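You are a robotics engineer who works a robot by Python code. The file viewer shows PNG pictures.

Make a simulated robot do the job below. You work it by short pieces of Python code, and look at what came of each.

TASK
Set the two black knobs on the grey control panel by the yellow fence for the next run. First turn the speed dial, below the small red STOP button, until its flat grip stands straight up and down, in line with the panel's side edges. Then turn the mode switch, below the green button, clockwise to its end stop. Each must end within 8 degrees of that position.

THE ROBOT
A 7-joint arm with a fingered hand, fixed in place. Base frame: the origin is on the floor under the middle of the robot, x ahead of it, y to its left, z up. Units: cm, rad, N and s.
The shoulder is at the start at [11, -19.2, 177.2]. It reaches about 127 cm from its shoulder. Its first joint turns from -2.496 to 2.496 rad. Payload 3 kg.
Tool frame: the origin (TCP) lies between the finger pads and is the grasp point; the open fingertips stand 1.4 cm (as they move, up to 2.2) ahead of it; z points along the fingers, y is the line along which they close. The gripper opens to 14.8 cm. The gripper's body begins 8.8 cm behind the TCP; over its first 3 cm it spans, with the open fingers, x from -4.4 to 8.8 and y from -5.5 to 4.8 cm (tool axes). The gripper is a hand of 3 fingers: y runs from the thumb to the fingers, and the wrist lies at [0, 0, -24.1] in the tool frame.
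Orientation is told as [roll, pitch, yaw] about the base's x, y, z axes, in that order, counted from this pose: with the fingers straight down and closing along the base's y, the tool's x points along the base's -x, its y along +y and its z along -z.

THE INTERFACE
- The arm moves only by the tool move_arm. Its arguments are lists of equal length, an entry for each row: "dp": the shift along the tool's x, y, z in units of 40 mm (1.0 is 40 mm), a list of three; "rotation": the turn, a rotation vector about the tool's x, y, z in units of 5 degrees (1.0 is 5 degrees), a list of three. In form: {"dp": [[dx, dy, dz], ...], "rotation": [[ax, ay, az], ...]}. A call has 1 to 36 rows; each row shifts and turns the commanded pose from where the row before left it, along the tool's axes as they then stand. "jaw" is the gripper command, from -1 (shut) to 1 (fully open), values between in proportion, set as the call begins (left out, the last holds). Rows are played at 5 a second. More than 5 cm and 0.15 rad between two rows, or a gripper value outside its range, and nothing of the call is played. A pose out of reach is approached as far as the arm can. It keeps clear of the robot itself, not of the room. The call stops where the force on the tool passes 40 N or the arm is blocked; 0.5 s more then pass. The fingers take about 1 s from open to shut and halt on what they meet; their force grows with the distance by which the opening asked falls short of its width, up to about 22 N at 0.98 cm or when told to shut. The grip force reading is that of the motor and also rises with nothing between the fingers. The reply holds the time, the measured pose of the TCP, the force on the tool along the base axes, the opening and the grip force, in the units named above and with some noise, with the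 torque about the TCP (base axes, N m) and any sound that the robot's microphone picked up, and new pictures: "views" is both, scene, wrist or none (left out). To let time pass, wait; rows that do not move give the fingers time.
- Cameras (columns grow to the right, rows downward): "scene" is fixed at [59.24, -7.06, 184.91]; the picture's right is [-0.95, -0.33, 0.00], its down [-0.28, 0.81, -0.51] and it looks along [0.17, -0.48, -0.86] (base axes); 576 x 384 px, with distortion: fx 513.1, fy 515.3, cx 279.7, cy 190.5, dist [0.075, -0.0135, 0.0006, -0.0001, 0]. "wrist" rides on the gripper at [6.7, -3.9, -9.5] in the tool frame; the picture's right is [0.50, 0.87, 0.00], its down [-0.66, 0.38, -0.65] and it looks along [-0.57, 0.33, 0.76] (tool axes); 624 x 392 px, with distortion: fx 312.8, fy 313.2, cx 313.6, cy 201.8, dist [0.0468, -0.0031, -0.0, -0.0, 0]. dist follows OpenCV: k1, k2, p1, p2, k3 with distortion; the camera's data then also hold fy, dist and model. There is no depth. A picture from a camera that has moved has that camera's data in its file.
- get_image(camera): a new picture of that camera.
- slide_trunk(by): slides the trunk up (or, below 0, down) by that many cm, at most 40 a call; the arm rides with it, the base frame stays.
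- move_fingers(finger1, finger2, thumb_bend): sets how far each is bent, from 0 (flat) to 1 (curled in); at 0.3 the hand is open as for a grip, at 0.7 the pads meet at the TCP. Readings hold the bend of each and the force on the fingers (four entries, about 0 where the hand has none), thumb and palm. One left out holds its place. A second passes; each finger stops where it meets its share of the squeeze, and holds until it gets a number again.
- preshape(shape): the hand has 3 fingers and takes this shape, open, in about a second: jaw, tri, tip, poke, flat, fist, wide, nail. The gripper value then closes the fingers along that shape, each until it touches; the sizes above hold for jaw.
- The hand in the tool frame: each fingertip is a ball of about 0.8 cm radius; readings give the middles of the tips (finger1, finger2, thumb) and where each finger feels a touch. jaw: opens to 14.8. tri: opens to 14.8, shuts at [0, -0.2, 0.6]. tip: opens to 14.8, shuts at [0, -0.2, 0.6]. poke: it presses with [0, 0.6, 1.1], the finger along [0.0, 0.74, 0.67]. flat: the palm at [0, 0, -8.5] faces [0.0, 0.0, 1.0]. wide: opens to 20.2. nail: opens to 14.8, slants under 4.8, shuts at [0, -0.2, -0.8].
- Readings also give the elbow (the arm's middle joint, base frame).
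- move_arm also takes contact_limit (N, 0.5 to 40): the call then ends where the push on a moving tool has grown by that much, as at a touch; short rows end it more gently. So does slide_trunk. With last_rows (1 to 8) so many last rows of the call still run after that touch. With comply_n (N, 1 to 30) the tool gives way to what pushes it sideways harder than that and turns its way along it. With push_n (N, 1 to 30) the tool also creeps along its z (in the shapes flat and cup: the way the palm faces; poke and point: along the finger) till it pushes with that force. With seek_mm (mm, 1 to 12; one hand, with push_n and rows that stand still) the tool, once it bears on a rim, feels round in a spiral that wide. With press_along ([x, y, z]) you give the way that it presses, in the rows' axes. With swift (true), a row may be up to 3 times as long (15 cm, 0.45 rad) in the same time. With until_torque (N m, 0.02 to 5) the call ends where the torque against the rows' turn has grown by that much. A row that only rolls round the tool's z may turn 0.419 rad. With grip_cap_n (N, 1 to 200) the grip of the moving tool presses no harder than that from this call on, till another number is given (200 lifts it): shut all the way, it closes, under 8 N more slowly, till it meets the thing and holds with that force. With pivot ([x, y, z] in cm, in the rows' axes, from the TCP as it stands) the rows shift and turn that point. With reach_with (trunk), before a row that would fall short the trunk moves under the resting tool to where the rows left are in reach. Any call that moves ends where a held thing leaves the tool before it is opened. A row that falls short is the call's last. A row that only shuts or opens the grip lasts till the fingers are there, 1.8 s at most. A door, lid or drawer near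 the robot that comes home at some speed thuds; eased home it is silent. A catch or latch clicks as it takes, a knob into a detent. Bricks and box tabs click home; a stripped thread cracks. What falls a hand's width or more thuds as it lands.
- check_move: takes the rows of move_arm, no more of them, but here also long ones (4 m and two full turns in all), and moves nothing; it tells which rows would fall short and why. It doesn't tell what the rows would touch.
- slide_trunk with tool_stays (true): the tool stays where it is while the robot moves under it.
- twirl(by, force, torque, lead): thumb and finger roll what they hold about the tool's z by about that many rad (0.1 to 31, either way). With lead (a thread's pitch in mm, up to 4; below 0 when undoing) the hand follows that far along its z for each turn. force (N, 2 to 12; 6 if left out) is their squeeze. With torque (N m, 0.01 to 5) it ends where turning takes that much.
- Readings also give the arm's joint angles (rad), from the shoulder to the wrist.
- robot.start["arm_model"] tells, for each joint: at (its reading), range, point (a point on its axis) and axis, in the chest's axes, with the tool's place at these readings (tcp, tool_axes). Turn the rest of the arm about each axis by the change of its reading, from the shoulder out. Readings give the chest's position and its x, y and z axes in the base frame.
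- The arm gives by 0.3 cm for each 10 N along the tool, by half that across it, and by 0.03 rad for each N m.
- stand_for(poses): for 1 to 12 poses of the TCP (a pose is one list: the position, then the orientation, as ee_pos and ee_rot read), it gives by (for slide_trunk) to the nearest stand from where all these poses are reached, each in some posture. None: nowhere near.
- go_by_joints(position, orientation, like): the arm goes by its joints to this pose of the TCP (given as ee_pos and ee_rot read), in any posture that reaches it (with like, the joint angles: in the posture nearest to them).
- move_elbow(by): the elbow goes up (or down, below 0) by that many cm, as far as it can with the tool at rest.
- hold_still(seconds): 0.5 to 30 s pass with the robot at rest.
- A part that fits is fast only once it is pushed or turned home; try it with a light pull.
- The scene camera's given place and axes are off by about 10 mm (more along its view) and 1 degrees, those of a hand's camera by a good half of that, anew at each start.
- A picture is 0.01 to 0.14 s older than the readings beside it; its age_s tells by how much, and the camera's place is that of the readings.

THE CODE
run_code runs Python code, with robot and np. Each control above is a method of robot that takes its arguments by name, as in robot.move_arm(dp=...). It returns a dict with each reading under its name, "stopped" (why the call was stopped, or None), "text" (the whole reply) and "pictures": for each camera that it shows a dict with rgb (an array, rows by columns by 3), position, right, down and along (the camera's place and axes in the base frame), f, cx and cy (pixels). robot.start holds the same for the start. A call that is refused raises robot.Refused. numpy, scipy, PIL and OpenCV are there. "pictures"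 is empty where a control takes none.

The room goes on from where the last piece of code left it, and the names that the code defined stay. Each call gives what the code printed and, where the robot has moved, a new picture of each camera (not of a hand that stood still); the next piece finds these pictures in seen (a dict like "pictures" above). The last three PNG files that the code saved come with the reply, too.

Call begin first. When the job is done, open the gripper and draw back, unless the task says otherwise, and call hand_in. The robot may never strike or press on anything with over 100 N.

Request:
begin()

```text
The code runs in /workdir/runs/start0.
clock: 0.0
ee_pos: [51.65, -74.53, 119.59]
ee_rot: [0.0, 0.0, -0.002]
wrist_force: [0.3, -0.3, -0.5]
wrist_torque: [-0.02, 0.03, 0.03]
grip_width: 14.78
finger_force: 0.0
shape: jaw
bend: [0.3, 0.3, 0.3]
finger forces: [0.1, 0.0, 0.1, 0.0, 0.0, 0.1]
fingertips: [[7.1, 4.1, 0.65], [-7.05, 4.08, 0.68], [-0.08, -8.19, 0.57]]
joint angles: [0.225, 0.239, 0.634, 0.271, 0.956, -0.688, -2.33]
elbow: [32.38, -56.19, 144.71]
trunk travel left (down, up): [-89.0, 0.0]
chest position: [0.3, -0.44, 168.76]
chest axes: [[1.0, -0.0002, -0.0012], [0.0002, 1.0, 0.0027], [0.0012, -0.0027, 1.0]]
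at 0 s; pictures: scene, wrist
```

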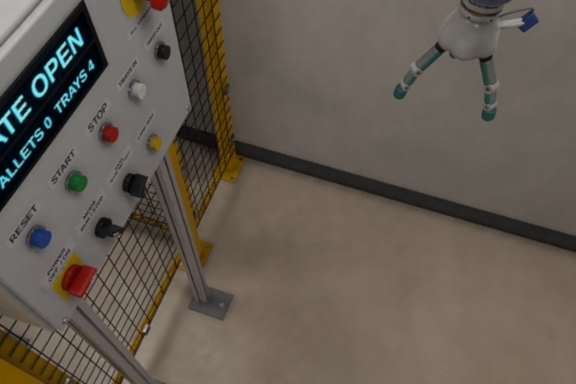

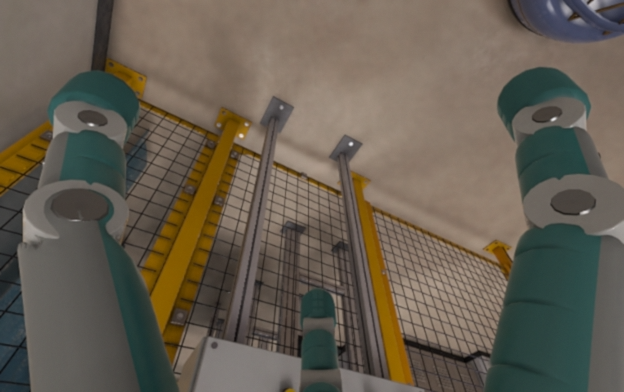

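```python
import cv2, json
from PIL import Image
s=robot.start
for k,v in s.items():
    if k not in('pictures','text'): print(k,v)
for c,p in s['pictures'].items():
    print(c,{k:v for k,v in p.items() if k!='rgb'})
im=s['pictures']['scene']['rgb']
Image.fromarray(im[0:340,0:240]).resize((960,1360),Image.LANCZOS).save('a.png')
```

```text
stopped None
clock 0.0
ee_pos [51.65, -74.53, 119.59]
ee_rot [0.0, 0.0, -0.002]
wrist_force [0.3, -0.3, -0.5]
wrist_torque [-0.02, 0.03, 0.03]
grip_width 14.78
finger_force 0.0
shape jaw
bend [0.3, 0.3, 0.3]
finger forces [0.1, 0.0, 0.1, 0.0, 0.0, 0.1]
fingertips [[7.1, 4.1, 0.65], [-7.05, 4.08, 0.68], [-0.08, -8.19, 0.57]]
joint angles [0.225, 0.239, 0.634, 0.271, 0.956, -0.688, -2.33]
elbow [32.38, -56.19, 144.71]
trunk travel left (down, up) [-89.0, 0.0]
chest position [0.3, -0.44, 168.76]
chest axes [[1.0, -0.0002, -0.0012], [0.0002, 1.0, 0.0027], [0.0012, -0.0027, 1.0]]
arm_model {'at': [0.22567, 0.23841, 0.63355, 0.2707, 0.95627, -0.68749, -2.33019], 'range': [[-2.46091, 2.46091], [-0.41888, 0.64577], [-0.62832, 0.62832], [-0.29671, 0.64577], [-2.86234, 2.86234], [-0.68068, 0.68068], [-3.00197, 3.00197]], 'point': [[10.79, -18.73, 8.57], [16.21, -20.03, -14.72], [24.36, -26.76, -25.53], [32.56, -55.96, -23.87], [37.64, -60.77, -20.09], [51.3, -73.75, -24.5], [51.31, -73.78, -30.5]], 'axis': [[0.0012, -0.0027, -1.0], [-0.6711, -2.924, 0.0071], [-1.4698, 0.3342, -1.3145], [-2.7112, -0.5977, 2.8796], [0.6387, -0.6047, 0.4758], [-2.065, -2.1762, 0.0065], [0.0017, -0.0046, -1.0]], 'slides': [False, False, False, False, False, False, False], 'tcp': [51.34, -73.86, -48.57], 'tool_axes': [[-1.0, -0.0002, -0.0017], [-0.0002, 1.0, -0.0046], [0.0017, -0.0046, -1.0]]}
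scene {'position': array([ 59.24,  -7.06, 184.91]), 'right': array([-0.9453, -0.3263,  0.    ]), 'down': array([-0.2802,  0.8118, -0.5123]), 'along': array([ 0.1672, -0.4843, -0.8588]), 'f': 513.1, 'cx': 279.7, 'cy': 190.5, 'fy': 515.3, 'dist': array([ 0.075 , -0.0135,  0.0006, -0.0001,  0.    ]), 'model': 'radial', 'age_s': 0.035}
wrist {'position': array([ 44.63, -78.48, 129.07]), 'right': array([-0.5   ,  0.866 ,  0.0017]), 'down': array([0.6547, 0.3767, 0.6553]), 'along': array([ 0.5669,  0.3287, -0.7554]), 'f': 312.8, 'cx': 313.6, 'cy': 201.8, 'fy': 313.2, 'dist': array([ 0.0468, -0.0031, -0.    , -0.    ,  0.    ]), 'model': 'radial', 'age_s': 0.032}
at 0 s; pictures: a.png
```

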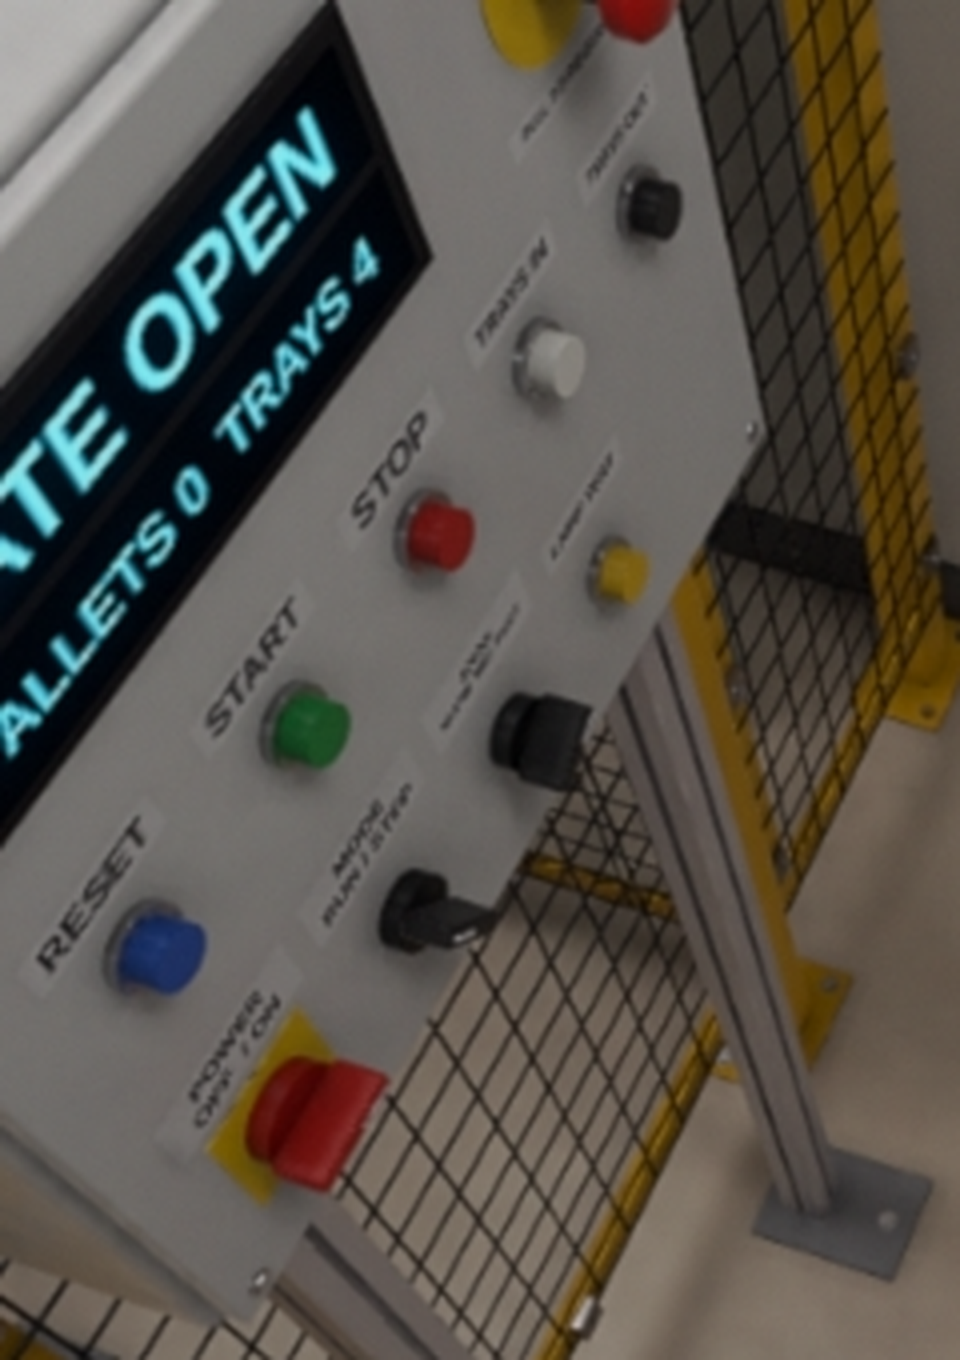

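```python
from scipy.spatial.transform import Rotation as R
def ray(p,uv):
    K=np.array([[p['f'],0,p['cx']],[0,p['fy'],p['cy']],[0,0,1]])
    x,y=cv2.undistortPoints(np.array([[uv]],float),K,np.array(p['dist'],float))[0,0]
    d=np.array(p['right'])*x+np.array(p['down'])*y+np.array(p['along'])
    return np.array(p['position'],float),d/np.linalg.norm(d)
def tri(rays):
    A=np.zeros((3,3));b=np.zeros(3)
    for o,d in rays:
        M=np.eye(3)-np.outer(d,d);A+=M;b+=M@o
    X=np.linalg.solve(A,b)
    return X,[round(float(np.linalg.norm(np.cross(X-o,d))),2) for o,d in rays]
def proj(p,X):
    X=np.atleast_2d(np.array(X,float))-p['position']
    C=np.stack([X@p['right'],X@p['down'],X@p['along']],1)
    K=np.array([[p['f'],0,p['cx']],[0,p['fy'],p['cy']],[0,0,1]])
    return cv2.projectPoints(C,np.zeros(3),np.zeros(3),K,np.array(p['dist'],float))[0][:,0]
S0=s['pictures']['scene'];W0=s['pictures']['wrist']
np.set_printoptions(precision=3,suppress=True)
print(tri([ray(S0,(188,107)),ray(W0,(214,345))]))
print(tri([ray(S0,(211,303)),ray(W0,(277,112))]))
for uv in [(211,303),(232,168)]:
    o,d=ray(S0,uv);print(o-d*o[2]/d[2])
for uv in [(277,112),(346,149),(233,122),(126,76)]:
    o,d=ray(W0,uv);print(o-d*o[2]/d[2])
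for n,uv in dict(speed=(135,185),mode=(108,228),bl=(65,320),br=(188,107)).items():
    print(n,ray(S0,uv))
Image.fromarray(W0['rgb']).resize((1248,784),Image.LANCZOS).save('a.png')
```

```text
(array([ 99.435, -65.891, 103.83 ]), [0.57, 0.57])
(array([106.703, -60.398,  -7.617]), [1.51, 1.51])
[103.514 -57.485   0.   ]
[ 118.318 -115.253    0.   ]
[104.637 -62.01    0.   ]
[105.032 -25.562   0.   ]
[118.722 -76.872   0.   ]
[ 121.399 -120.136    0.   ]
speed (array([ 59.24,  -7.06, 184.91]), array([ 0.419, -0.387, -0.822]))
mode (array([ 59.24,  -7.06, 184.91]), array([ 0.436, -0.301, -0.848]))
bl (array([ 59.24,  -7.06, 184.91]), array([ 0.439, -0.135, -0.888]))
br (array([ 59.24,  -7.06, 184.91]), array([ 0.37 , -0.542, -0.755]))
at 0 s; pictures: a.png
```

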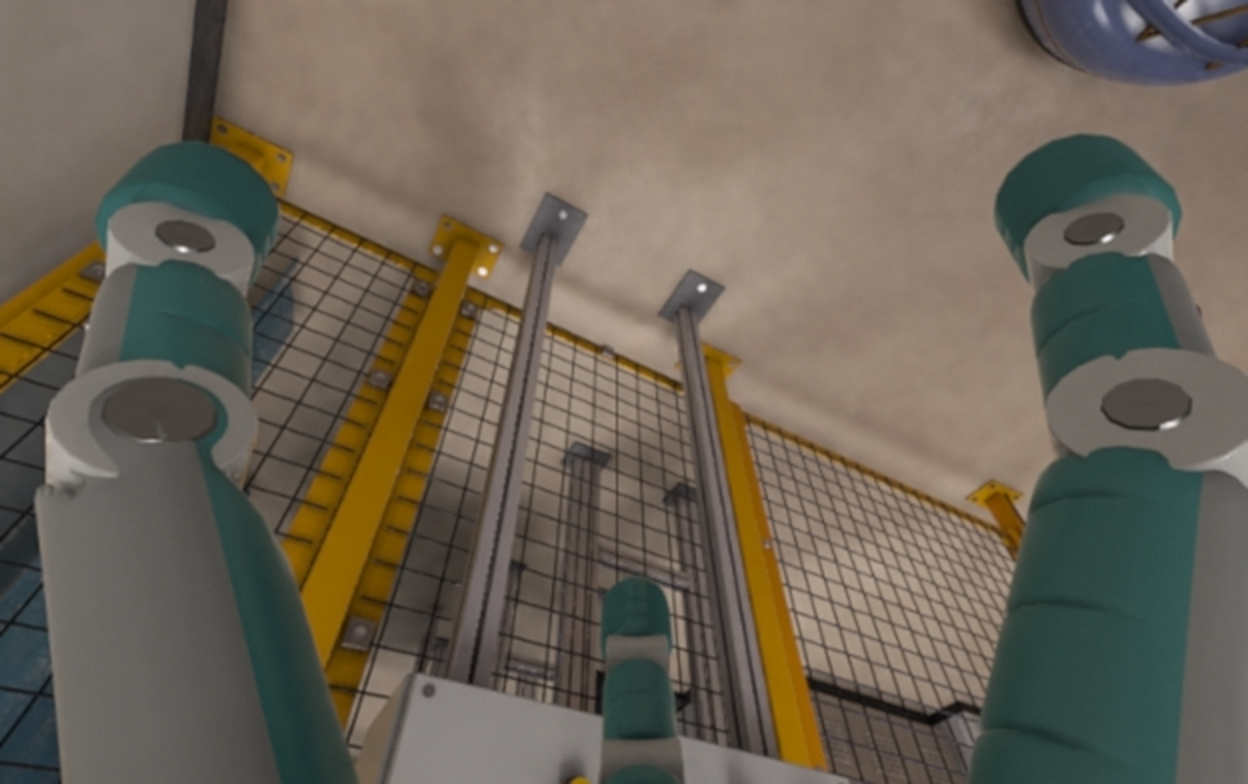

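```python
R0=np.diag([-1.,1,-1])
def Rof(rot): return R.from_euler('xyz',rot).as_matrix()@R0
def rotof(M): return R.from_matrix(M@R0.T).as_euler('xyz')
last=dict(s)
def cur(): return np.array(last['ee_pos'],float),Rof(last['ee_rot'])
def rows(p0,M0,p1,M1,step=2.5,ang=0.1,nmin=1):
    p0=np.array(p0,float);p1=np.array(p1,float)
    rv=R.from_matrix(M0.T@M1).as_rotvec()
    n=int(max(nmin,np.ceil(np.linalg.norm(p1-p0)/step),np.ceil(np.linalg.norm(rv)/ang)))
    dp=[];ro=[];M=M0.copy()
    for i in range(n):
        dp.append((M.T@(p1-p0)/n/4).tolist());ro.append((rv/n/np.radians(5)).tolist())
        M=M@R.from_rotvec(rv/n).as_matrix()
    return dp,ro
def show(r):
    print({k:r.get(k) for k in ['stopped','clock','ee_pos','ee_rot','wrist_force','wrist_torque','grip_width','finger_force','bend','finger forces','joint angles','elbow']})
def go(p1,M1,step=2.5,ang=0.1,nmin=1,**kw):
    global last
    p0,M0=cur()
    dp,ro=rows(p0,M0,p1,M1,step,ang,nmin)
    last=robot.move_arm(dp=dp,rotation=ro,**kw);show(last);return last
def chk(p1,M1):
    p0,M0=cur()
    dp,ro=rows(p0,M0,p1,M1,4,0.14)
    return robot.check_move(dp=dp,rotation=ro)['text']
Mf=R.from_euler('y',-90,degrees=True).as_matrix()@R0
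print(Mf)
def roll(M,deg): return M@R.from_euler('z',deg,degrees=True).as_matrix()
for a in [0,-45,-90,45,90,135,179,-135]:
    print(a,chk([72,-45,112],roll(Mf,a)))
    print('   ',robot.stand_for(poses=[[95,-42,111]+rotof(roll(Mf,a)).tolist(),[95,-33,111]+rotof(roll(Mf,a)).tolist()])['text'])
```

```text
[[-0.  0.  1.]
 [ 0.  1.  0.]
 [-1.  0. -0.]]
0 would fall short: row 12 (row 12: joint 7 at its end (1 is at the shoulder); short by 1.2 cm and 0.052 rad; another posture of the arm reaches the last pose; with reach_with the robot looks for a place from which the rows are in reach)
fingertips at the last pose, as now bent (base frame): [[72.3, -40.7, 105.1], [72.3, -40.7, 119.3], [72.4, -53.0, 112.2]]
solution.py:74: UserWarning: Gimbal lock detected. Setting third angle to zero since it is not possible to uniquely determine all angles.
    by: -20.0
-45 every row is in reach
fingertips at the last pose, as now bent (base frame): [[72.4, -46.9, 104.2], [72.4, -36.9, 114.3], [72.4, -50.6, 118.0]]
    by: -20.0
-90 every row is in reach
fingertips at the last pose, as now bent (base frame): [[72.4, -51.9, 108.0], [72.4, -37.7, 108.0], [72.4, -44.8, 120.3]]
    by: -20.0
45 every row is in reach
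fingertips at the last pose, as now bent (base frame): [[72.4, -36.9, 110.0], [72.4, -46.9, 120.1], [72.4, -50.6, 106.4]]
    by: -20.0
90 every row is in reach
fingertips at the last pose, as now bent (base frame): [[72.3, -37.7, 116.2], [72.4, -51.9, 116.2], [72.3, -44.8, 103.9]]
    by: -20.0
135 would fall short: row 2 (row 2: joint 3, 6 at its end (1 is at the shoulder); short by 1.9 cm and 0.14 rad; another posture of the arm reaches the last pose; with reach_with the robot looks for a place from which the rows are in reach)
fingertips at the last pose, as now bent (base frame): [[72.3, -42.6, 120.1], [72.4, -52.7, 110.1], [72.3, -39.0, 106.4]]
    by: -20.0
179 would fall short: row 1, 2, 3, 23 (row 1: joint 3, 6 at its end (1 is at the shoulder); short by 1.3 cm and 0.105 rad; another posture of the arm reaches the last pose; with reach_with the robot looks for a place from which the rows are in reach)
fingertips at the last pose, as now bent (base frame): [[72.4, -48.8, 119.3], [72.4, -49.0, 105.1], [72.3, -36.6, 112.0]]
    by: -20.0
-135 every row is in reach
fingertips at the last pose, as now bent (base frame): [[72.4, -52.7, 114.3], [72.4, -42.7, 104.2], [72.4, -39.0, 117.9]]
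    by: -20.0
at 0 s; pictures: scene, wrist
```

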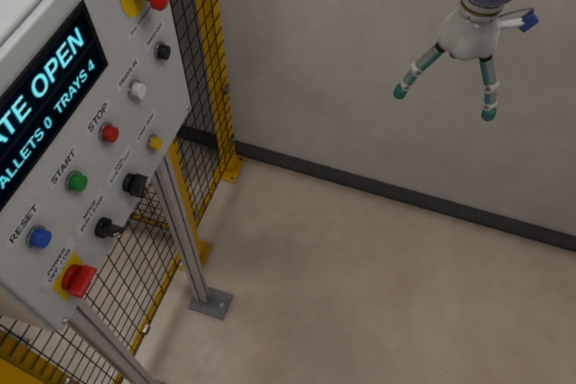

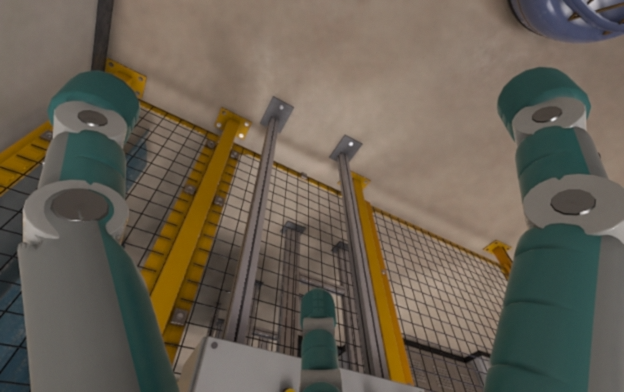

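```python
import warnings;warnings.filterwarnings('ignore')
last=robot.slide_trunk(by=-20);show(last)
for a in [0,-45,-90,45,90,135,179,-135]:
    print(a,chk([72,-45,112],roll(Mf,a)).split('\n')[0])
```

```text
{'stopped': None, 'clock': 3.1, 'ee_pos': [51.56, -74.38, 99.77], 'ee_rot': [0.002, 0.002, -0.002], 'wrist_force': [-0.1, -0.4, -0.7], 'wrist_torque': [0.02, -0.01, -0.04], 'grip_width': 14.78, 'finger_force': 0.0, 'bend': [0.3, 0.3, 0.3], 'finger forces': [0.0, 0.0, 0.0, 0.1, 0.1, 0.0], 'joint angles': [0.23, 0.239, 0.632, 0.272, 0.955, -0.688, -2.33], 'elbow': [32.76, -56.31, 124.49]}
0 every row is in reach
-45 every row is in reach
-90 every row is in reach
45 every row is in reach
90 every row is in reach
135 would fall short: row 1, 2, 3, 4, 5 (row 1: joint 3, 6 at its end (1 is at the shoulder); short by 1.8 cm and 0.122 rad; another posture of the arm reaches the last pose; with reach_with the robot looks for a place from which the rows are in reach)
179 would fall short: row 1, 2, 3, 4, 5, 6, 7, 8, 9, 10, 11, 12, 13 (row 1: joint 3, 6 at its end (1 is at the shoulder); short by 1.6 cm and 0.122 rad; another posture of the arm reaches the last pose; with reach_with the robot looks for a place from which the rows are in reach)
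-135 every row is in reach
at 3 s; pictures: scene, wrist
```

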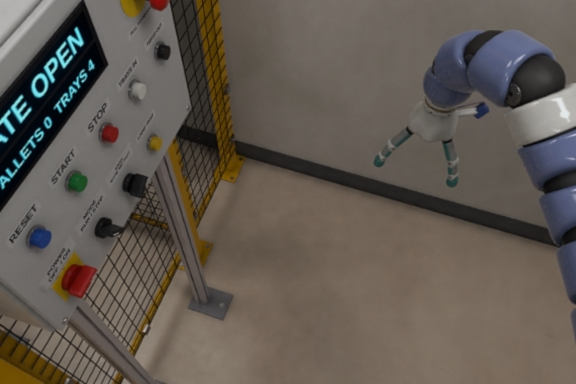

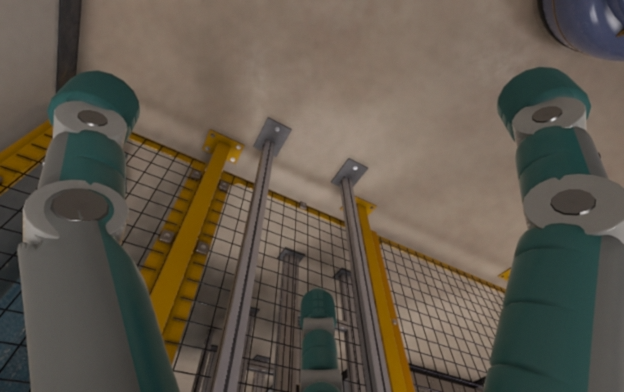

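```python
def view(pitchdown=41,yaw=0):
    return R.from_euler('z',yaw,degrees=True).as_matrix()@R.from_euler('y',pitchdown,degrees=True).as_matrix()@roll(Mf,30)
Mv=view()
print(Mv@np.array([-0.57,0.33,0.76]))
t=chk([72,-42,114],Mv);print(t)
if t.startswith('every'):
    r=go([72,-42,114],Mv,views='both',contact_limit=None) if False else go([72,-42,114],Mv,views='both')
    V1=r['pictures']['wrist'];Image.fromarray(V1['rgb']).rotate(180).resize((1248,784),Image.LANCZOS).save('a.png')
```

```text
[ 1.006  0.001 -0.002]
every row is in reach
fingertips at the last pose, as now bent (base frame): [[69.6, -34.8, 110.4], [77.6, -41.9, 119.8], [69.6, -49.0, 110.5]]
{'stopped': None, 'clock': 7.7, 'ee_pos': [71.61, -41.84, 113.94], 'ee_rot': [0.52, -0.711, -0.717], 'wrist_force': [0.2, -0.4, -0.9], 'wrist_torque': [-0.04, 0.02, 0.0], 'grip_width': 14.78, 'finger_force': 0.2, 'bend': [0.3, 0.3, 0.3], 'finger forces': [0.0, 0.0, 0.1, 0.0, 0.1, 0.0], 'joint angles': [0.572, 0.145, 0.503, 0.613, 1.262, -0.49, -0.712], 'elbow': [27.91, -49.81, 120.55]}
at 8 s; pictures: scene, wrist, a.png
```

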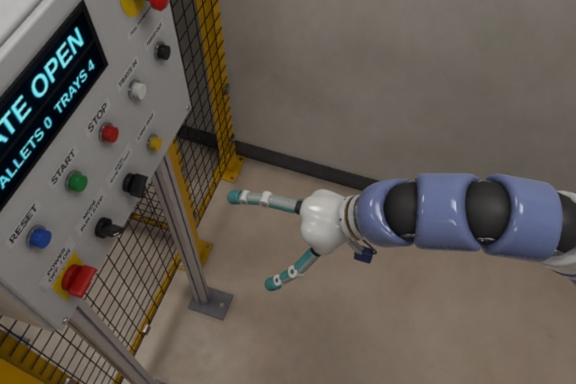

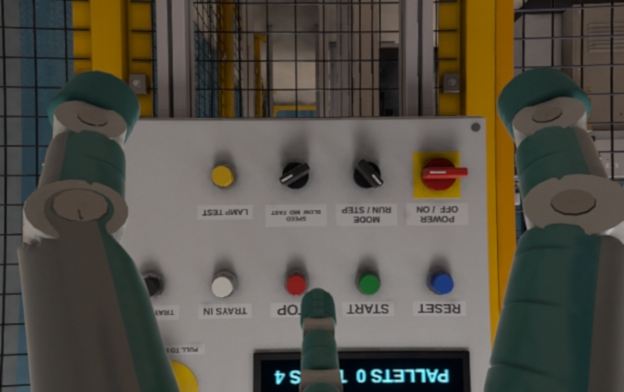

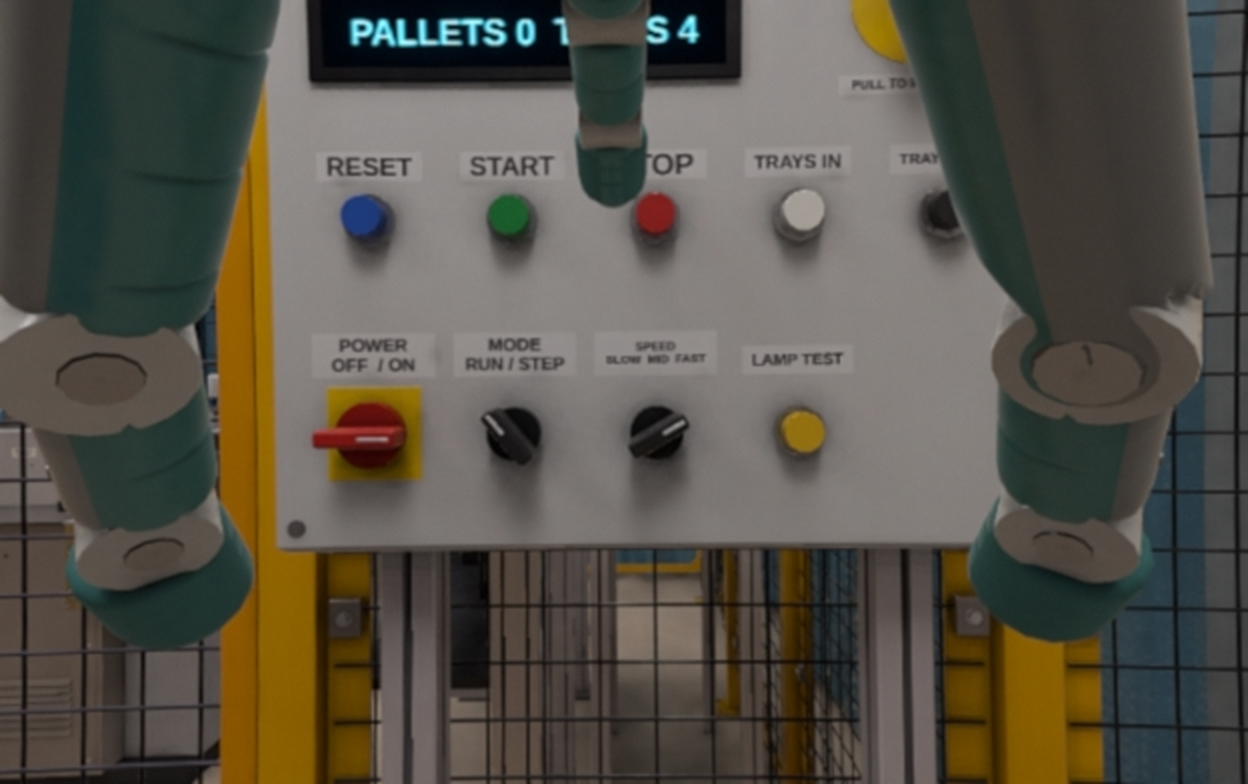

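```python
views=[V1];poses=[cur()]
print(tri([ray(S0,(110,133)),ray(V1,(296,285))]),tri([ray(S0,(78,182)),ray(V1,(369,284))]),tri([ray(S0,(65,320)),ray(V1,(475.5,127.5))]),tri([ray(S0,(156,143)),ray(V1,(222,175.5))]))
for p,M in [([80,-42,112],view()),([80,-33,112],view()),([80,-38,112],view(41,25)),([80,-38,112],view(41,-25))]:
    t=chk(p,M)
    if not t.startswith('every'): print(t);continue
    go(p,M)
    last=robot.hold_still(seconds=0.5)
    v=robot.get_image(camera='wrist')['pictures']['wrist'];views.append(v);poses.append(cur())
ims=[np.array(Image.fromarray(v['rgb']).rotate(180)) for v in views[1:]]
while len(ims)<4: ims.append(ims[0]*0)
Image.fromarray(np.vstack([np.hstack(ims[:2]),np.hstack(ims[2:4])])).save('a.png')
```

```text
(array([ 97.908, -43.364, 123.999]), [0.73, 0.73]) (array([ 98.11 , -34.373, 123.964]), [0.68, 0.68]) (array([ 99.816, -20.125, 104.088]), [0.94, 0.94]) (array([ 97.691, -52.172, 110.526]), [0.96, 0.96])
{'stopped': None, 'clock': 9.3, 'ee_pos': [80.28, -41.87, 111.87], 'ee_rot': [0.521, -0.715, -0.724], 'wrist_force': [0.3, -1.2, -0.2], 'wrist_torque': [0.01, 0.0, 0.01], 'grip_width': 14.78, 'finger_force': 0.0, 'bend': [0.3, 0.3, 0.3], 'finger forces': [0.0, 0.0, 0.0, 0.0, 0.0, 0.0], 'joint angles': [0.304, 0.152, 0.478, 0.527, 1.066, -0.478, -0.836], 'elbow': [35.55, -46.87, 118.44]}
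{'stopped': None, 'clock': 11.1, 'ee_pos': [79.97, -33.26, 112.3], 'ee_rot': [0.522, -0.712, -0.72], 'wrist_force': [-0.3, 0.8, 0.4], 'wrist_torque': [0.0, 0.0, -0.01], 'grip_width': 14.78, 'finger_force': 0.1, 'bend': [0.3, 0.3, 0.3], 'finger forces': [0.0, 0.1, 0.0, 0.0, 0.0, 0.0], 'joint angles': [0.239, 0.14, 0.456, 0.574, 0.955, -0.511, -0.654], 'elbow': [37.45, -43.03, 118.02]}
{'stopped': None, 'clock': 13.1, 'ee_pos': [79.98, -38.01, 111.83], 'ee_rot': [0.524, -0.714, -0.289], 'wrist_force': [0.8, -0.6, 0.5], 'wrist_torque': [0.03, 0.02, 0.01], 'grip_width': 14.78, 'finger_force': 0.2, 'bend': [0.3, 0.3, 0.3], 'finger forces': [0.0, 0.1, 0.1, 0.0, 0.1, 0.0], 'joint angles': [0.37, 0.182, 0.382, 0.478, 1.321, -0.515, -1.379], 'elbow': [37.79, -48.08, 116.91]}
{'stopped': None, 'clock': 16.0, 'ee_pos': [80.1, -37.9, 111.98], 'ee_rot': [0.531, -0.717, -1.161], 'wrist_force': [0.8, 0.9, -0.6], 'wrist_torque': [0.02, 0.01, 0.01], 'grip_width': 14.78, 'finger_force': 0.0, 'bend': [0.3, 0.3, 0.3], 'finger forces': [0.0, 0.1, 0.1, 0.1, 0.0, 0.0], 'joint angles': [0.101, 0.136, 0.499, 0.578, 0.665, -0.581, -0.241], 'elbow': [39.47, -39.92, 119.17]}
at 17 s; pictures: scene, wrist, a.png
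```

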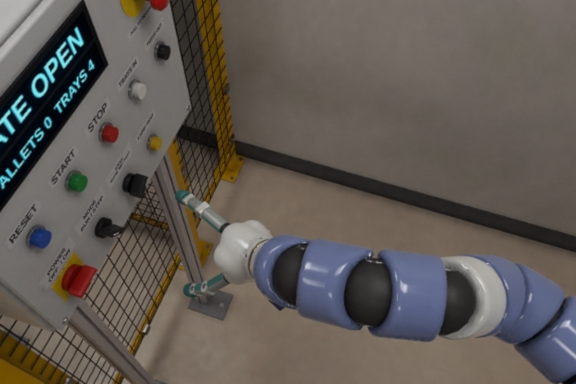

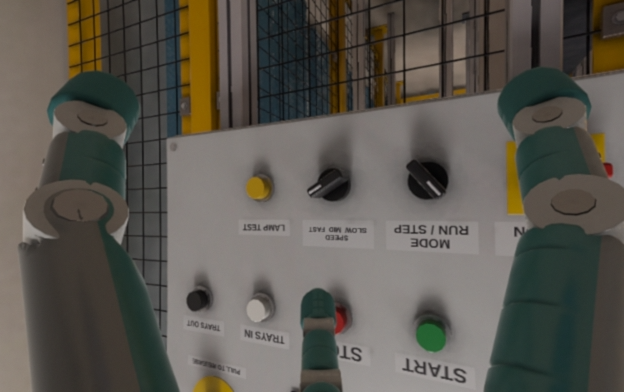

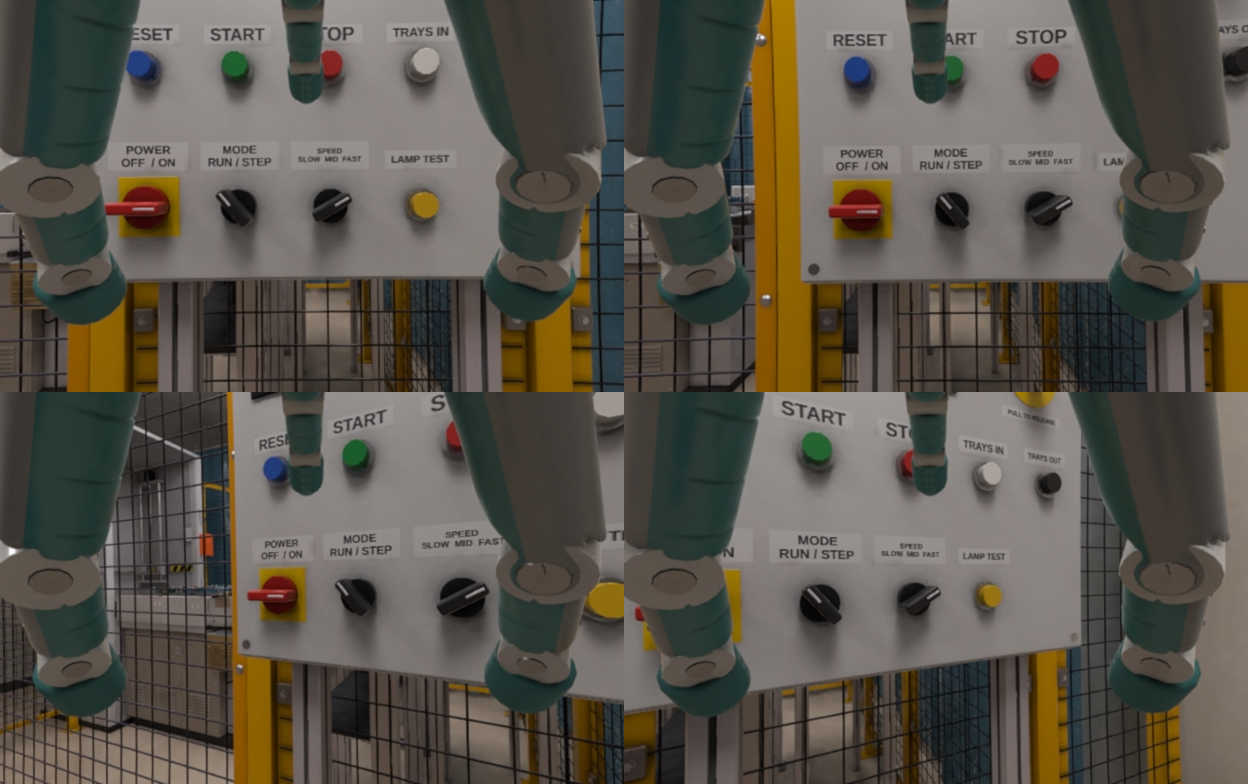

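```python
for p,M in [([84,-38,112],roll(Mf,30)),([84,-38,112],roll(Mf,-40)),([84,-38,112],roll(Mf,-110)),([84,-38,112],roll(Mf,-20)),([84,-38,112],roll(Mf,100))]:
    t=chk(p,M)
    if not t.startswith('every'): print(t);continue
    go(p,M)
    last=robot.hold_still(seconds=0.5)
    v=robot.get_image(camera='wrist')['pictures']['wrist'];views.append(v);poses.append(cur())
ims=[v['rgb'] for v in views[5:]]
while len(ims)<6: ims.append(ims[0]*0)
Image.fromarray(np.vstack([np.hstack(ims[:2]),np.hstack(ims[2:4]),np.hstack(ims[4:6])])).save('a.png')
```

```text
{'stopped': None, 'clock': 19.0, 'ee_pos': [83.93, -37.91, 112.12], 'ee_rot': [1.564, -1.046, -1.568], 'wrist_force': [-0.1, 0.2, -0.1], 'wrist_torque': [-0.01, 0.01, -0.03], 'grip_width': 14.78, 'finger_force': 0.1, 'bend': [0.3, 0.3, 0.3], 'finger forces': [0.0, 0.0, 0.1, 0.0, 0.1, 0.0], 'joint angles': [0.059, 0.024, 0.487, 0.464, 0.33, -0.098, -0.387], 'elbow': [29.79, -41.69, 107.49]}
{'stopped': None, 'clock': 22.6, 'ee_pos': [83.91, -38.12, 112.06], 'ee_rot': [-1.57, -0.874, 1.574], 'wrist_force': [0.7, -0.8, 0.7], 'wrist_torque': [0.01, 0.0, -0.01], 'grip_width': 14.78, 'finger_force': 0.0, 'bend': [0.3, 0.3, 0.3], 'finger forces': [0.0, 0.0, 0.0, 0.0, 0.1, 0.0], 'joint angles': [-0.023, 0.009, 0.571, 0.447, 0.061, -0.082, -1.187], 'elbow': [29.43, -43.09, 109.72]}
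{'stopped': None, 'clock': 26.1, 'ee_pos': [84.06, -38.07, 111.88], 'ee_rot': [-1.578, 0.351, 1.572], 'wrist_force': [0.7, 0.6, -0.7], 'wrist_torque': [0.0, 0.0, -0.01], 'grip_width': 14.78, 'finger_force': 0.2, 'bend': [0.3, 0.3, 0.3], 'finger forces': [0.0, 0.1, 0.0, 0.0, 0.1, 0.0], 'joint angles': [-0.024, 0.009, 0.564, 0.447, 0.031, -0.08, -2.396], 'elbow': [29.85, -43.1, 108.99]}
{'stopped': None, 'clock': 30.3, 'ee_pos': [83.91, -38.01, 112.14], 'ee_rot': [-1.565, -1.215, 1.559], 'wrist_force': [0.1, 0.3, 0.1], 'wrist_torque': [-0.03, 0.0, 0.01], 'grip_width': 14.78, 'finger_force': 0.2, 'bend': [0.3, 0.3, 0.3], 'finger forces': [0.0, 0.1, 0.0, 0.1, 0.1, 0.0], 'joint angles': [0.211, 0.044, 0.302, 0.482, 0.628, -0.14, -1.892], 'elbow': [30.93, -37.58, 102.81]}
{'stopped': None, 'clock': 35.6, 'ee_pos': [83.95, -37.95, 111.79], 'ee_rot': [1.571, 0.181, -1.564], 'wrist_force': [0.7, -0.5, 0.2], 'wrist_torque': [0.0, 0.02, 0.0], 'grip_width': 14.78, 'finger_force': 0.0, 'bend': [0.3, 0.3, 0.3], 'finger forces': [0.0, 0.0, 0.0, 0.0, 0.0, 0.0], 'joint angles': [0.735, 0.017, -0.436, 0.482, 0.487, -0.349, -1.07], 'elbow': [38.62, -18.47, 105.34]}
at 36 s; pictures: scene, wrist, a.png
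```

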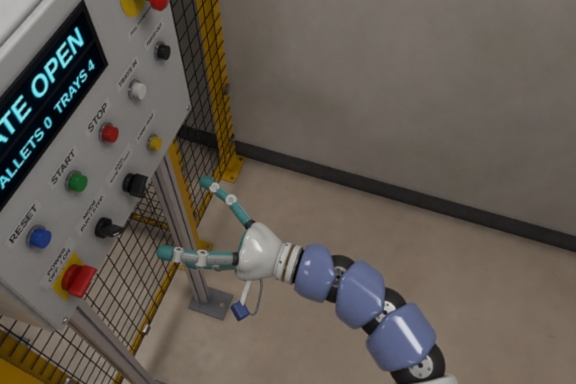

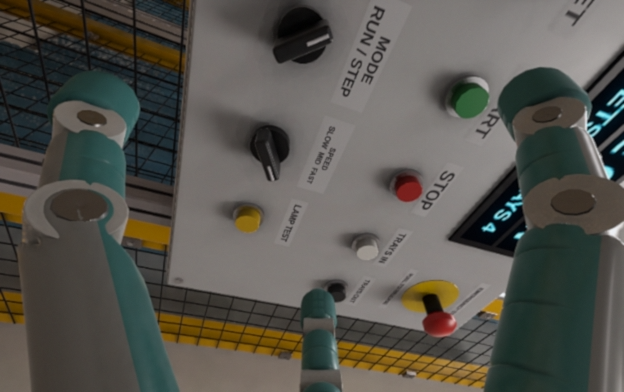

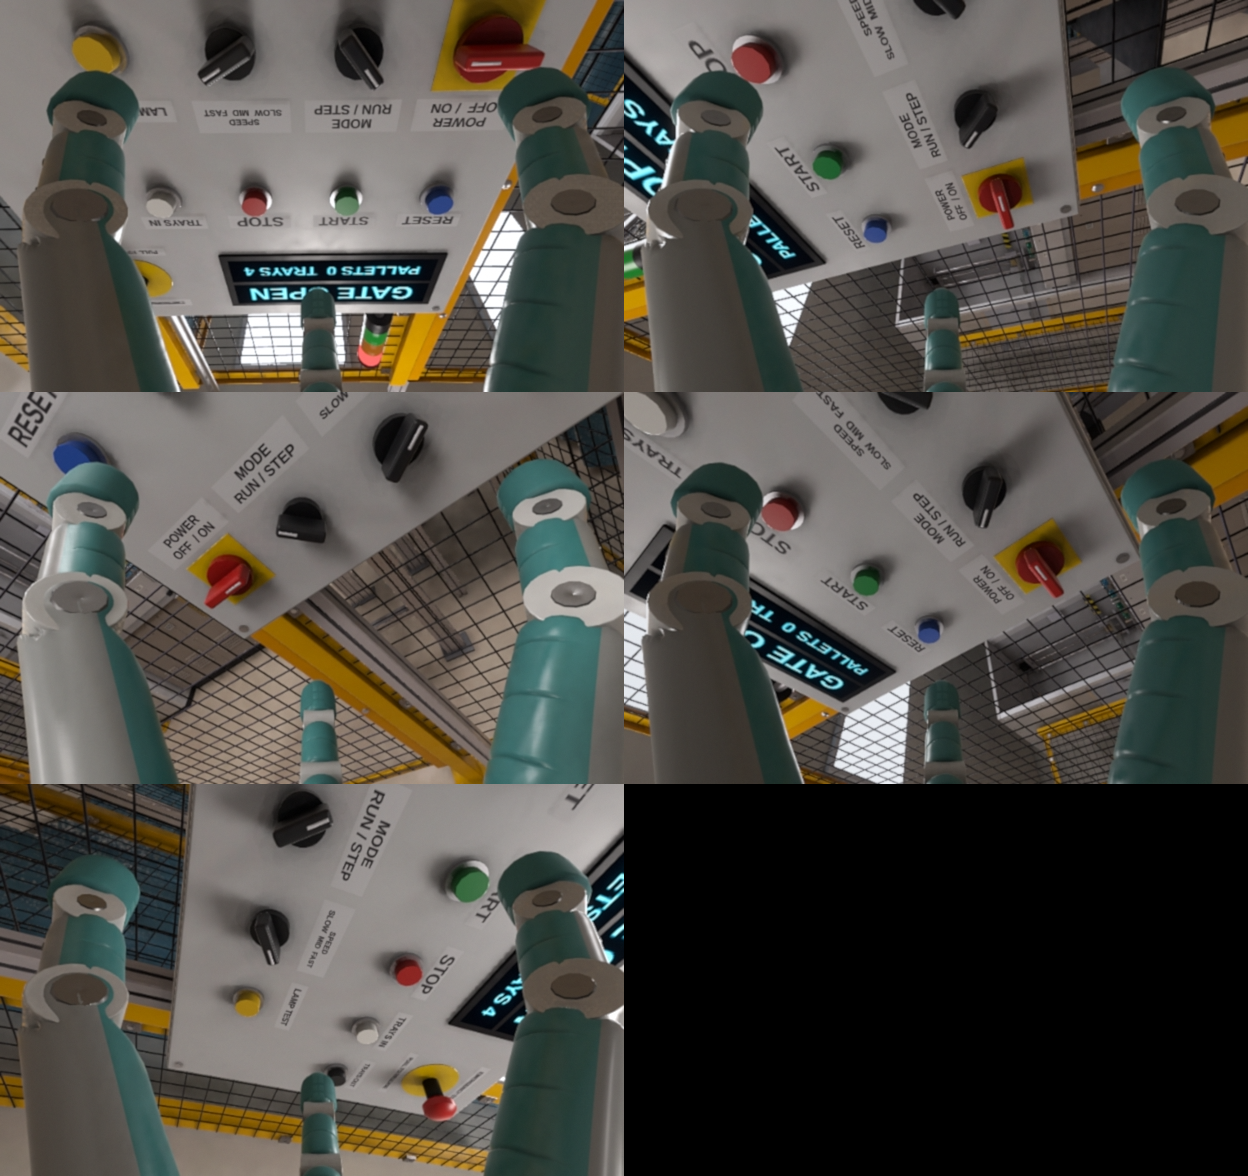

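```python
def warp(v,x,y0=-16,y1=-60,z0=132,z1=101,ppc=12,fn=None):
    ys=y0-np.arange(int((y0-y1)*ppc))/ppc; zs=z0-np.arange(int((z0-z1)*ppc))/ppc
    Y,Z=np.meshgrid(ys,zs)
    X=np.full_like(Y,x) if fn is None else fn(Y,Z)
    P=np.stack([X.ravel(),Y.ravel(),Z.ravel()],1)
    uv=proj(v,P).reshape(Y.shape+(2,)).astype(np.float32)
    return cv2.remap(v['rgb'],uv[...,0],uv[...,1],cv2.INTER_CUBIC)
Wp=[warp(v,99.8) for v in views]
ims=Wp+[Wp[0]*0]*2
Image.fromarray(np.vstack([np.hstack(ims[i:i+3]) for i in range(0,12,3)])).save('a.png')
```

```text
at 36 s; pictures: a.png
```

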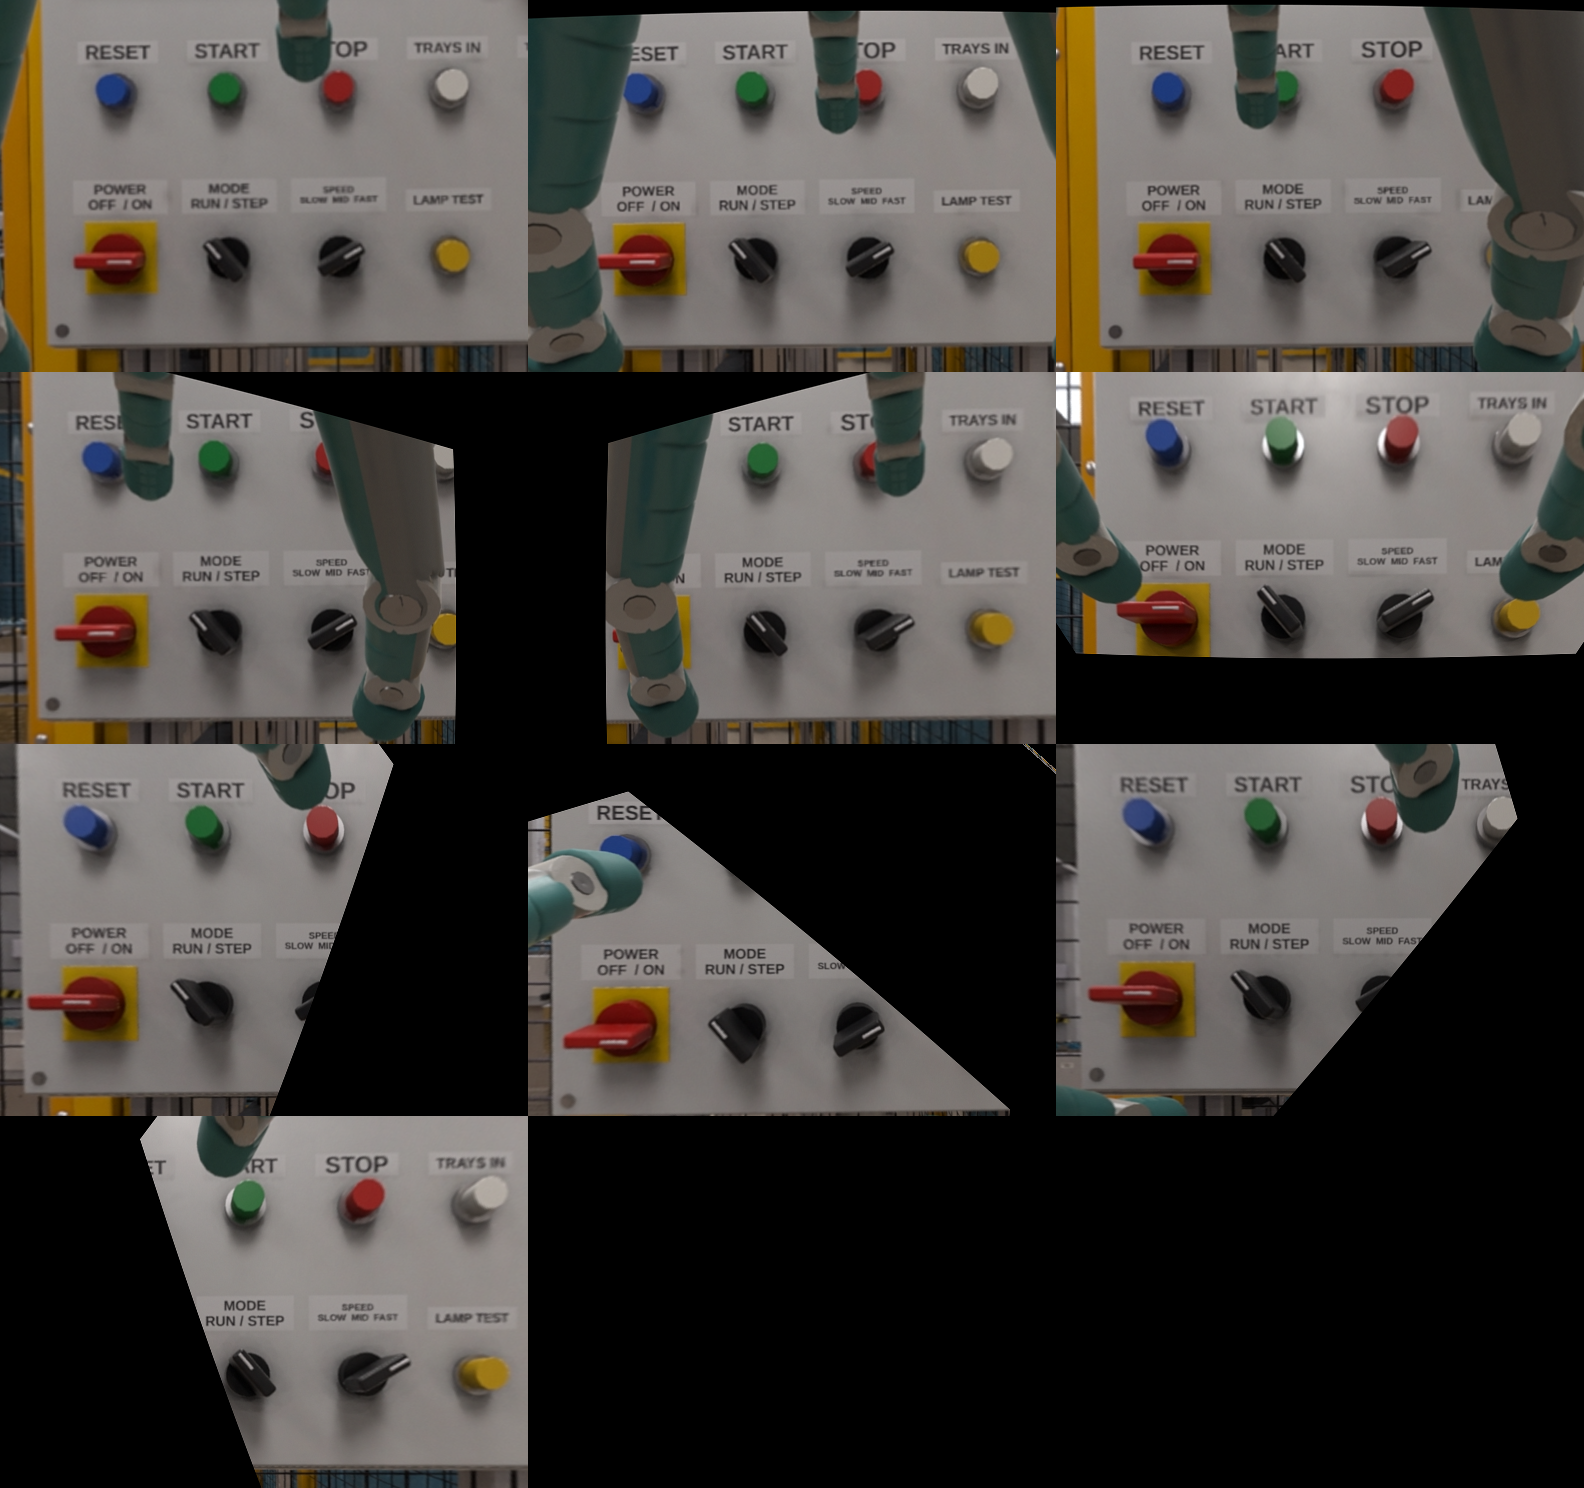

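```python
from scipy.optimize import least_squares
G=[cv2.cvtColor(w,cv2.COLOR_RGB2GRAY).astype(np.float32) for w in Wp]
# name: (ref view, cx, cy, hw, hh)
T={'reset':(0,117,52,36,11),'start':(0,227,50,36,11),'stop':(2,335,49,34,11),'trays':(1,447,48,36,10),'power':(2,117,197,36,17),'mode':(1,229,197,42,17),'speed':(1,338,196,42,14),'lamp':(1,448,200,38,10),'screw':(2,59,331,11,11)}
obs=[]
for n,(k,cx,cy,hw,hh) in T.items():
    t=G[k][cy-hh:cy+hh+1,cx-hw:cx+hw+1]
    line=[]
    for i,g in enumerate(G):
        x0=max(cx-hw-32,0);y0=max(cy-hh-32,0)
        sub=g[y0:cy+hh+33,x0:cx+hw+33]
        m=cv2.matchTemplate(sub,t,cv2.TM_CCOEFF_NORMED)
        _,mx,_,(a,b)=cv2.minMaxLoc(m)
        line.append(round(mx,2))
        if mx>0.75 and 0<a<m.shape[1]-1 and 0<b<m.shape[0]-1:
            da=0.5*(m[b,a-1]-m[b,a+1])/(m[b,a-1]-2*m[b,a]+m[b,a+1]);db=0.5*(m[b-1,a]-m[b+1,a])/(m[b-1,a]-2*m[b,a]+m[b+1,a])
            u=x0+a+da+hw;w=y0+b+db+hh
            obs.append((n,i,proj(views[i],[99.8,-16-u/12,132-w/12])[0]))
    print(n,line)
def corr(v,c):
    A=np.stack([v['right'],v['down'],v['along']],1)
    U,_,Vt=np.linalg.svd(A);A=U@Vt
    B=A@R.from_rotvec(c[3:6]).as_matrix()
    w=dict(v);w['position']=v['position']+A@c[:3];w['right'],w['down'],w['along']=B.T
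    return w
names=list(T)
def unpack(x):
    c=x[:6];pl=x[6:9];P={}
    for j,n in enumerate(names):
        y,z=x[9+2*j:11+2*j];P[n]=np.array([pl[0]+pl[1]*(y+38)+pl[2]*(z-111),y,z])
    return c,pl,P
def res(x):
    c,pl,P=unpack(x);r=[]
    cv=[corr(v,c) for v in views]
    for n,i,uv in obs: r+=list(proj(cv[i],P[n])[0]-uv)
    return np.array(r+list(c[:3]/0.6*0.5)+list(c[3:]/0.01*0.5))
x0=np.array([0]*6+[99.8,0,0]+sum([[-16-T[n][1]/12,132-T[n][2]/12] for n in names],[]),float)
sol=least_squares(res,x0,loss='soft_l1')
cal,pl,P=unpack(sol.x);print(cal,np.degrees(cal[3:]),pl,P)
rr=res(sol.x)[:-6].reshape(-1,2)
print(np.sqrt((rr**2).mean()))
for i in range(len(views)): print(i,[ (n,np.round(r,1).tolist()) for (n,k,_),r in zip(obs,rr) if k==i])
```

```text
reset [1.0, 0.47, 0.95, 0.34, 0.34, 0.91, 0.87, 0.36, 0.85, 0.3]
start [1.0, 0.96, 0.38, 0.97, 0.95, 0.91, 0.9, 0.01, 0.93, 0.35]
stop [0.34, 0.36, 1.0, 0.24, 0.42, 0.89, 0.27, 0.0, 0.57, 0.95]
trays [0.96, 1.0, 0.2, 0.14, 0.95, 0.83, 0.19, 0.1, 0.24, 0.88]
power [0.93, 0.97, 1.0, 0.93, 0.23, 0.84, 0.88, 0.84, 0.88, 0.1]
mode [0.93, 1.0, 0.96, 0.96, 0.92, 0.89, 0.87, 0.85, 0.88, 0.85]
speed [0.94, 1.0, 0.95, 0.51, 0.95, 0.91, 0.21, 0.14, 0.51, 0.92]
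lamp [0.95, 1.0, 0.26, 0.19, 0.94, 0.29, 0.0, 0.0, 0.14, 0.91]
screw [1.0, 0.5, 1.0, 0.98, 0.34, 0.0, 0.98, 0.97, 0.97, 0.0]
[-0.303 -0.362 -1.438  0.008  0.008  0.009] [0.448 0.452 0.512] [98.747  0.002 -0.004] {'reset': array([ 98.705, -25.715, 127.287]), 'start': array([ 98.682, -35.025, 127.34 ]), 'stop': array([ 98.66 , -44.204, 127.264]), 'trays': array([ 98.637, -53.472, 127.332]), 'power': array([ 98.759, -25.746, 115.097]), 'mode': array([ 98.736, -35.037, 115.068]), 'speed': array([ 98.714, -44.247, 115.064]), 'lamp': array([ 98.693, -53.474, 114.643]), 'screw': array([ 98.822, -20.631, 103.734])}
0.44808444420021676
0 [('reset', [-0.0, 0.2]), ('start', [-0.3, 0.2]), ('trays', [-0.8, 0.0]), ('power', [0.0, -0.3]), ('mode', [-0.2, -0.3]), ('speed', [-0.6, -0.3]), ('lamp', [-0.8, -0.2]), ('screw', [0.5, -0.8])]
1 [('start', [0.1, 0.3]), ('trays', [-0.1, 0.1]), ('power', [0.6, -0.0]), ('mode', [0.3, -0.1]), ('speed', [0.1, -0.1]), ('lamp', [0.1, -0.0])]
2 [('reset', [-0.2, 0.5]), ('stop', [-0.7, 0.1]), ('power', [-0.2, 0.2]), ('mode', [-0.4, 0.1]), ('speed', [-0.7, 0.2]), ('screw', [0.2, -0.2])]
3 [('start', [-0.5, 0.5]), ('power', [-0.4, 0.5]), ('mode', [-0.2, 0.4]), ('screw', [-0.1, 0.4])]
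4 [('start', [-0.3, -0.4]), ('trays', [-0.0, -0.4]), ('mode', [-0.1, -0.4]), ('speed', [0.1, -0.3]), ('lamp', [0.3, -0.2])]
5 [('reset', [0.0, -0.4]), ('start', [0.4, -0.3]), ('stop', [0.8, -0.4]), ('trays', [0.9, -0.2]), ('power', [-0.1, -0.3]), ('mode', [0.2, -0.1]), ('speed', [0.9, 0.1])]
6 [('reset', [0.8, 0.6]), ('start', [0.9, 1.1]), ('power', [0.8, 0.6]), ('mode', [0.8, 1.1]), ('screw', [0.6, 0.3])]
7 [('power', [-0.2, -0.0]), ('mode', [-0.3, 0.1]), ('screw', [0.0, -0.3])]
8 [('reset', [-0.3, -0.6]), ('start', [-0.2, -0.2]), ('power', [-0.8, -0.6]), ('mode', [-0.8, -0.1]), ('screw', [-1.4, -0.5])]
9 [('stop', [0.1, 0.1]), ('trays', [0.2, 0.0]), ('mode', [0.0, 0.3]), ('speed', [0.1, 0.1]), ('lamp', [0.4, -0.1])]
at 36 s; pictures: none, as the robot has not moved
```

```python
CV=[corr(v,cal) for v in views]
def crop(v,x,yc,zc,h=3.5,ppc=40):
    im=warp(v,x,yc+h,yc-h,zc+h,zc-h,ppc)
    im=(255*(im/255.)**0.6).astype(np.uint8).copy()
    n=im.shape[0]
    for k in range(-3,4):
        a=int((h+k)*ppc)
        cv2.line(im,(a,0),(a,8 if k else 25),(255,0,0),1);cv2.line(im,(0,a),(8 if k else 25,a),(255,0,0),1)
    cv2.circle(im,(int(h*ppc),int(h*ppc)),2,(0,255,0),-1)
    return im
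idx=[1,2,4,5,7,9]
o=[]
for x in [96.0,95.3]:
  for yc in [-44.25,-35.04]:
    o.append(np.hstack([crop(CV[i],x,yc,110.0) for i in idx]))
Image.fromarray(np.vstack(o)).save('a.png')
p,M=poses[-1]
tips=np.array(last['fingertips'])
print(proj(CV[-1],p+tips@M.T),proj(views[-1],p+tips@M.T))
```

```text
[[514.279 102.595]
 [317.231 295.167]
 [120.387 108.738]] [[540.504  74.414]
 [314.026 293.452]
 [ 85.676  78.415]]
at 36 s; pictures: a.png
```

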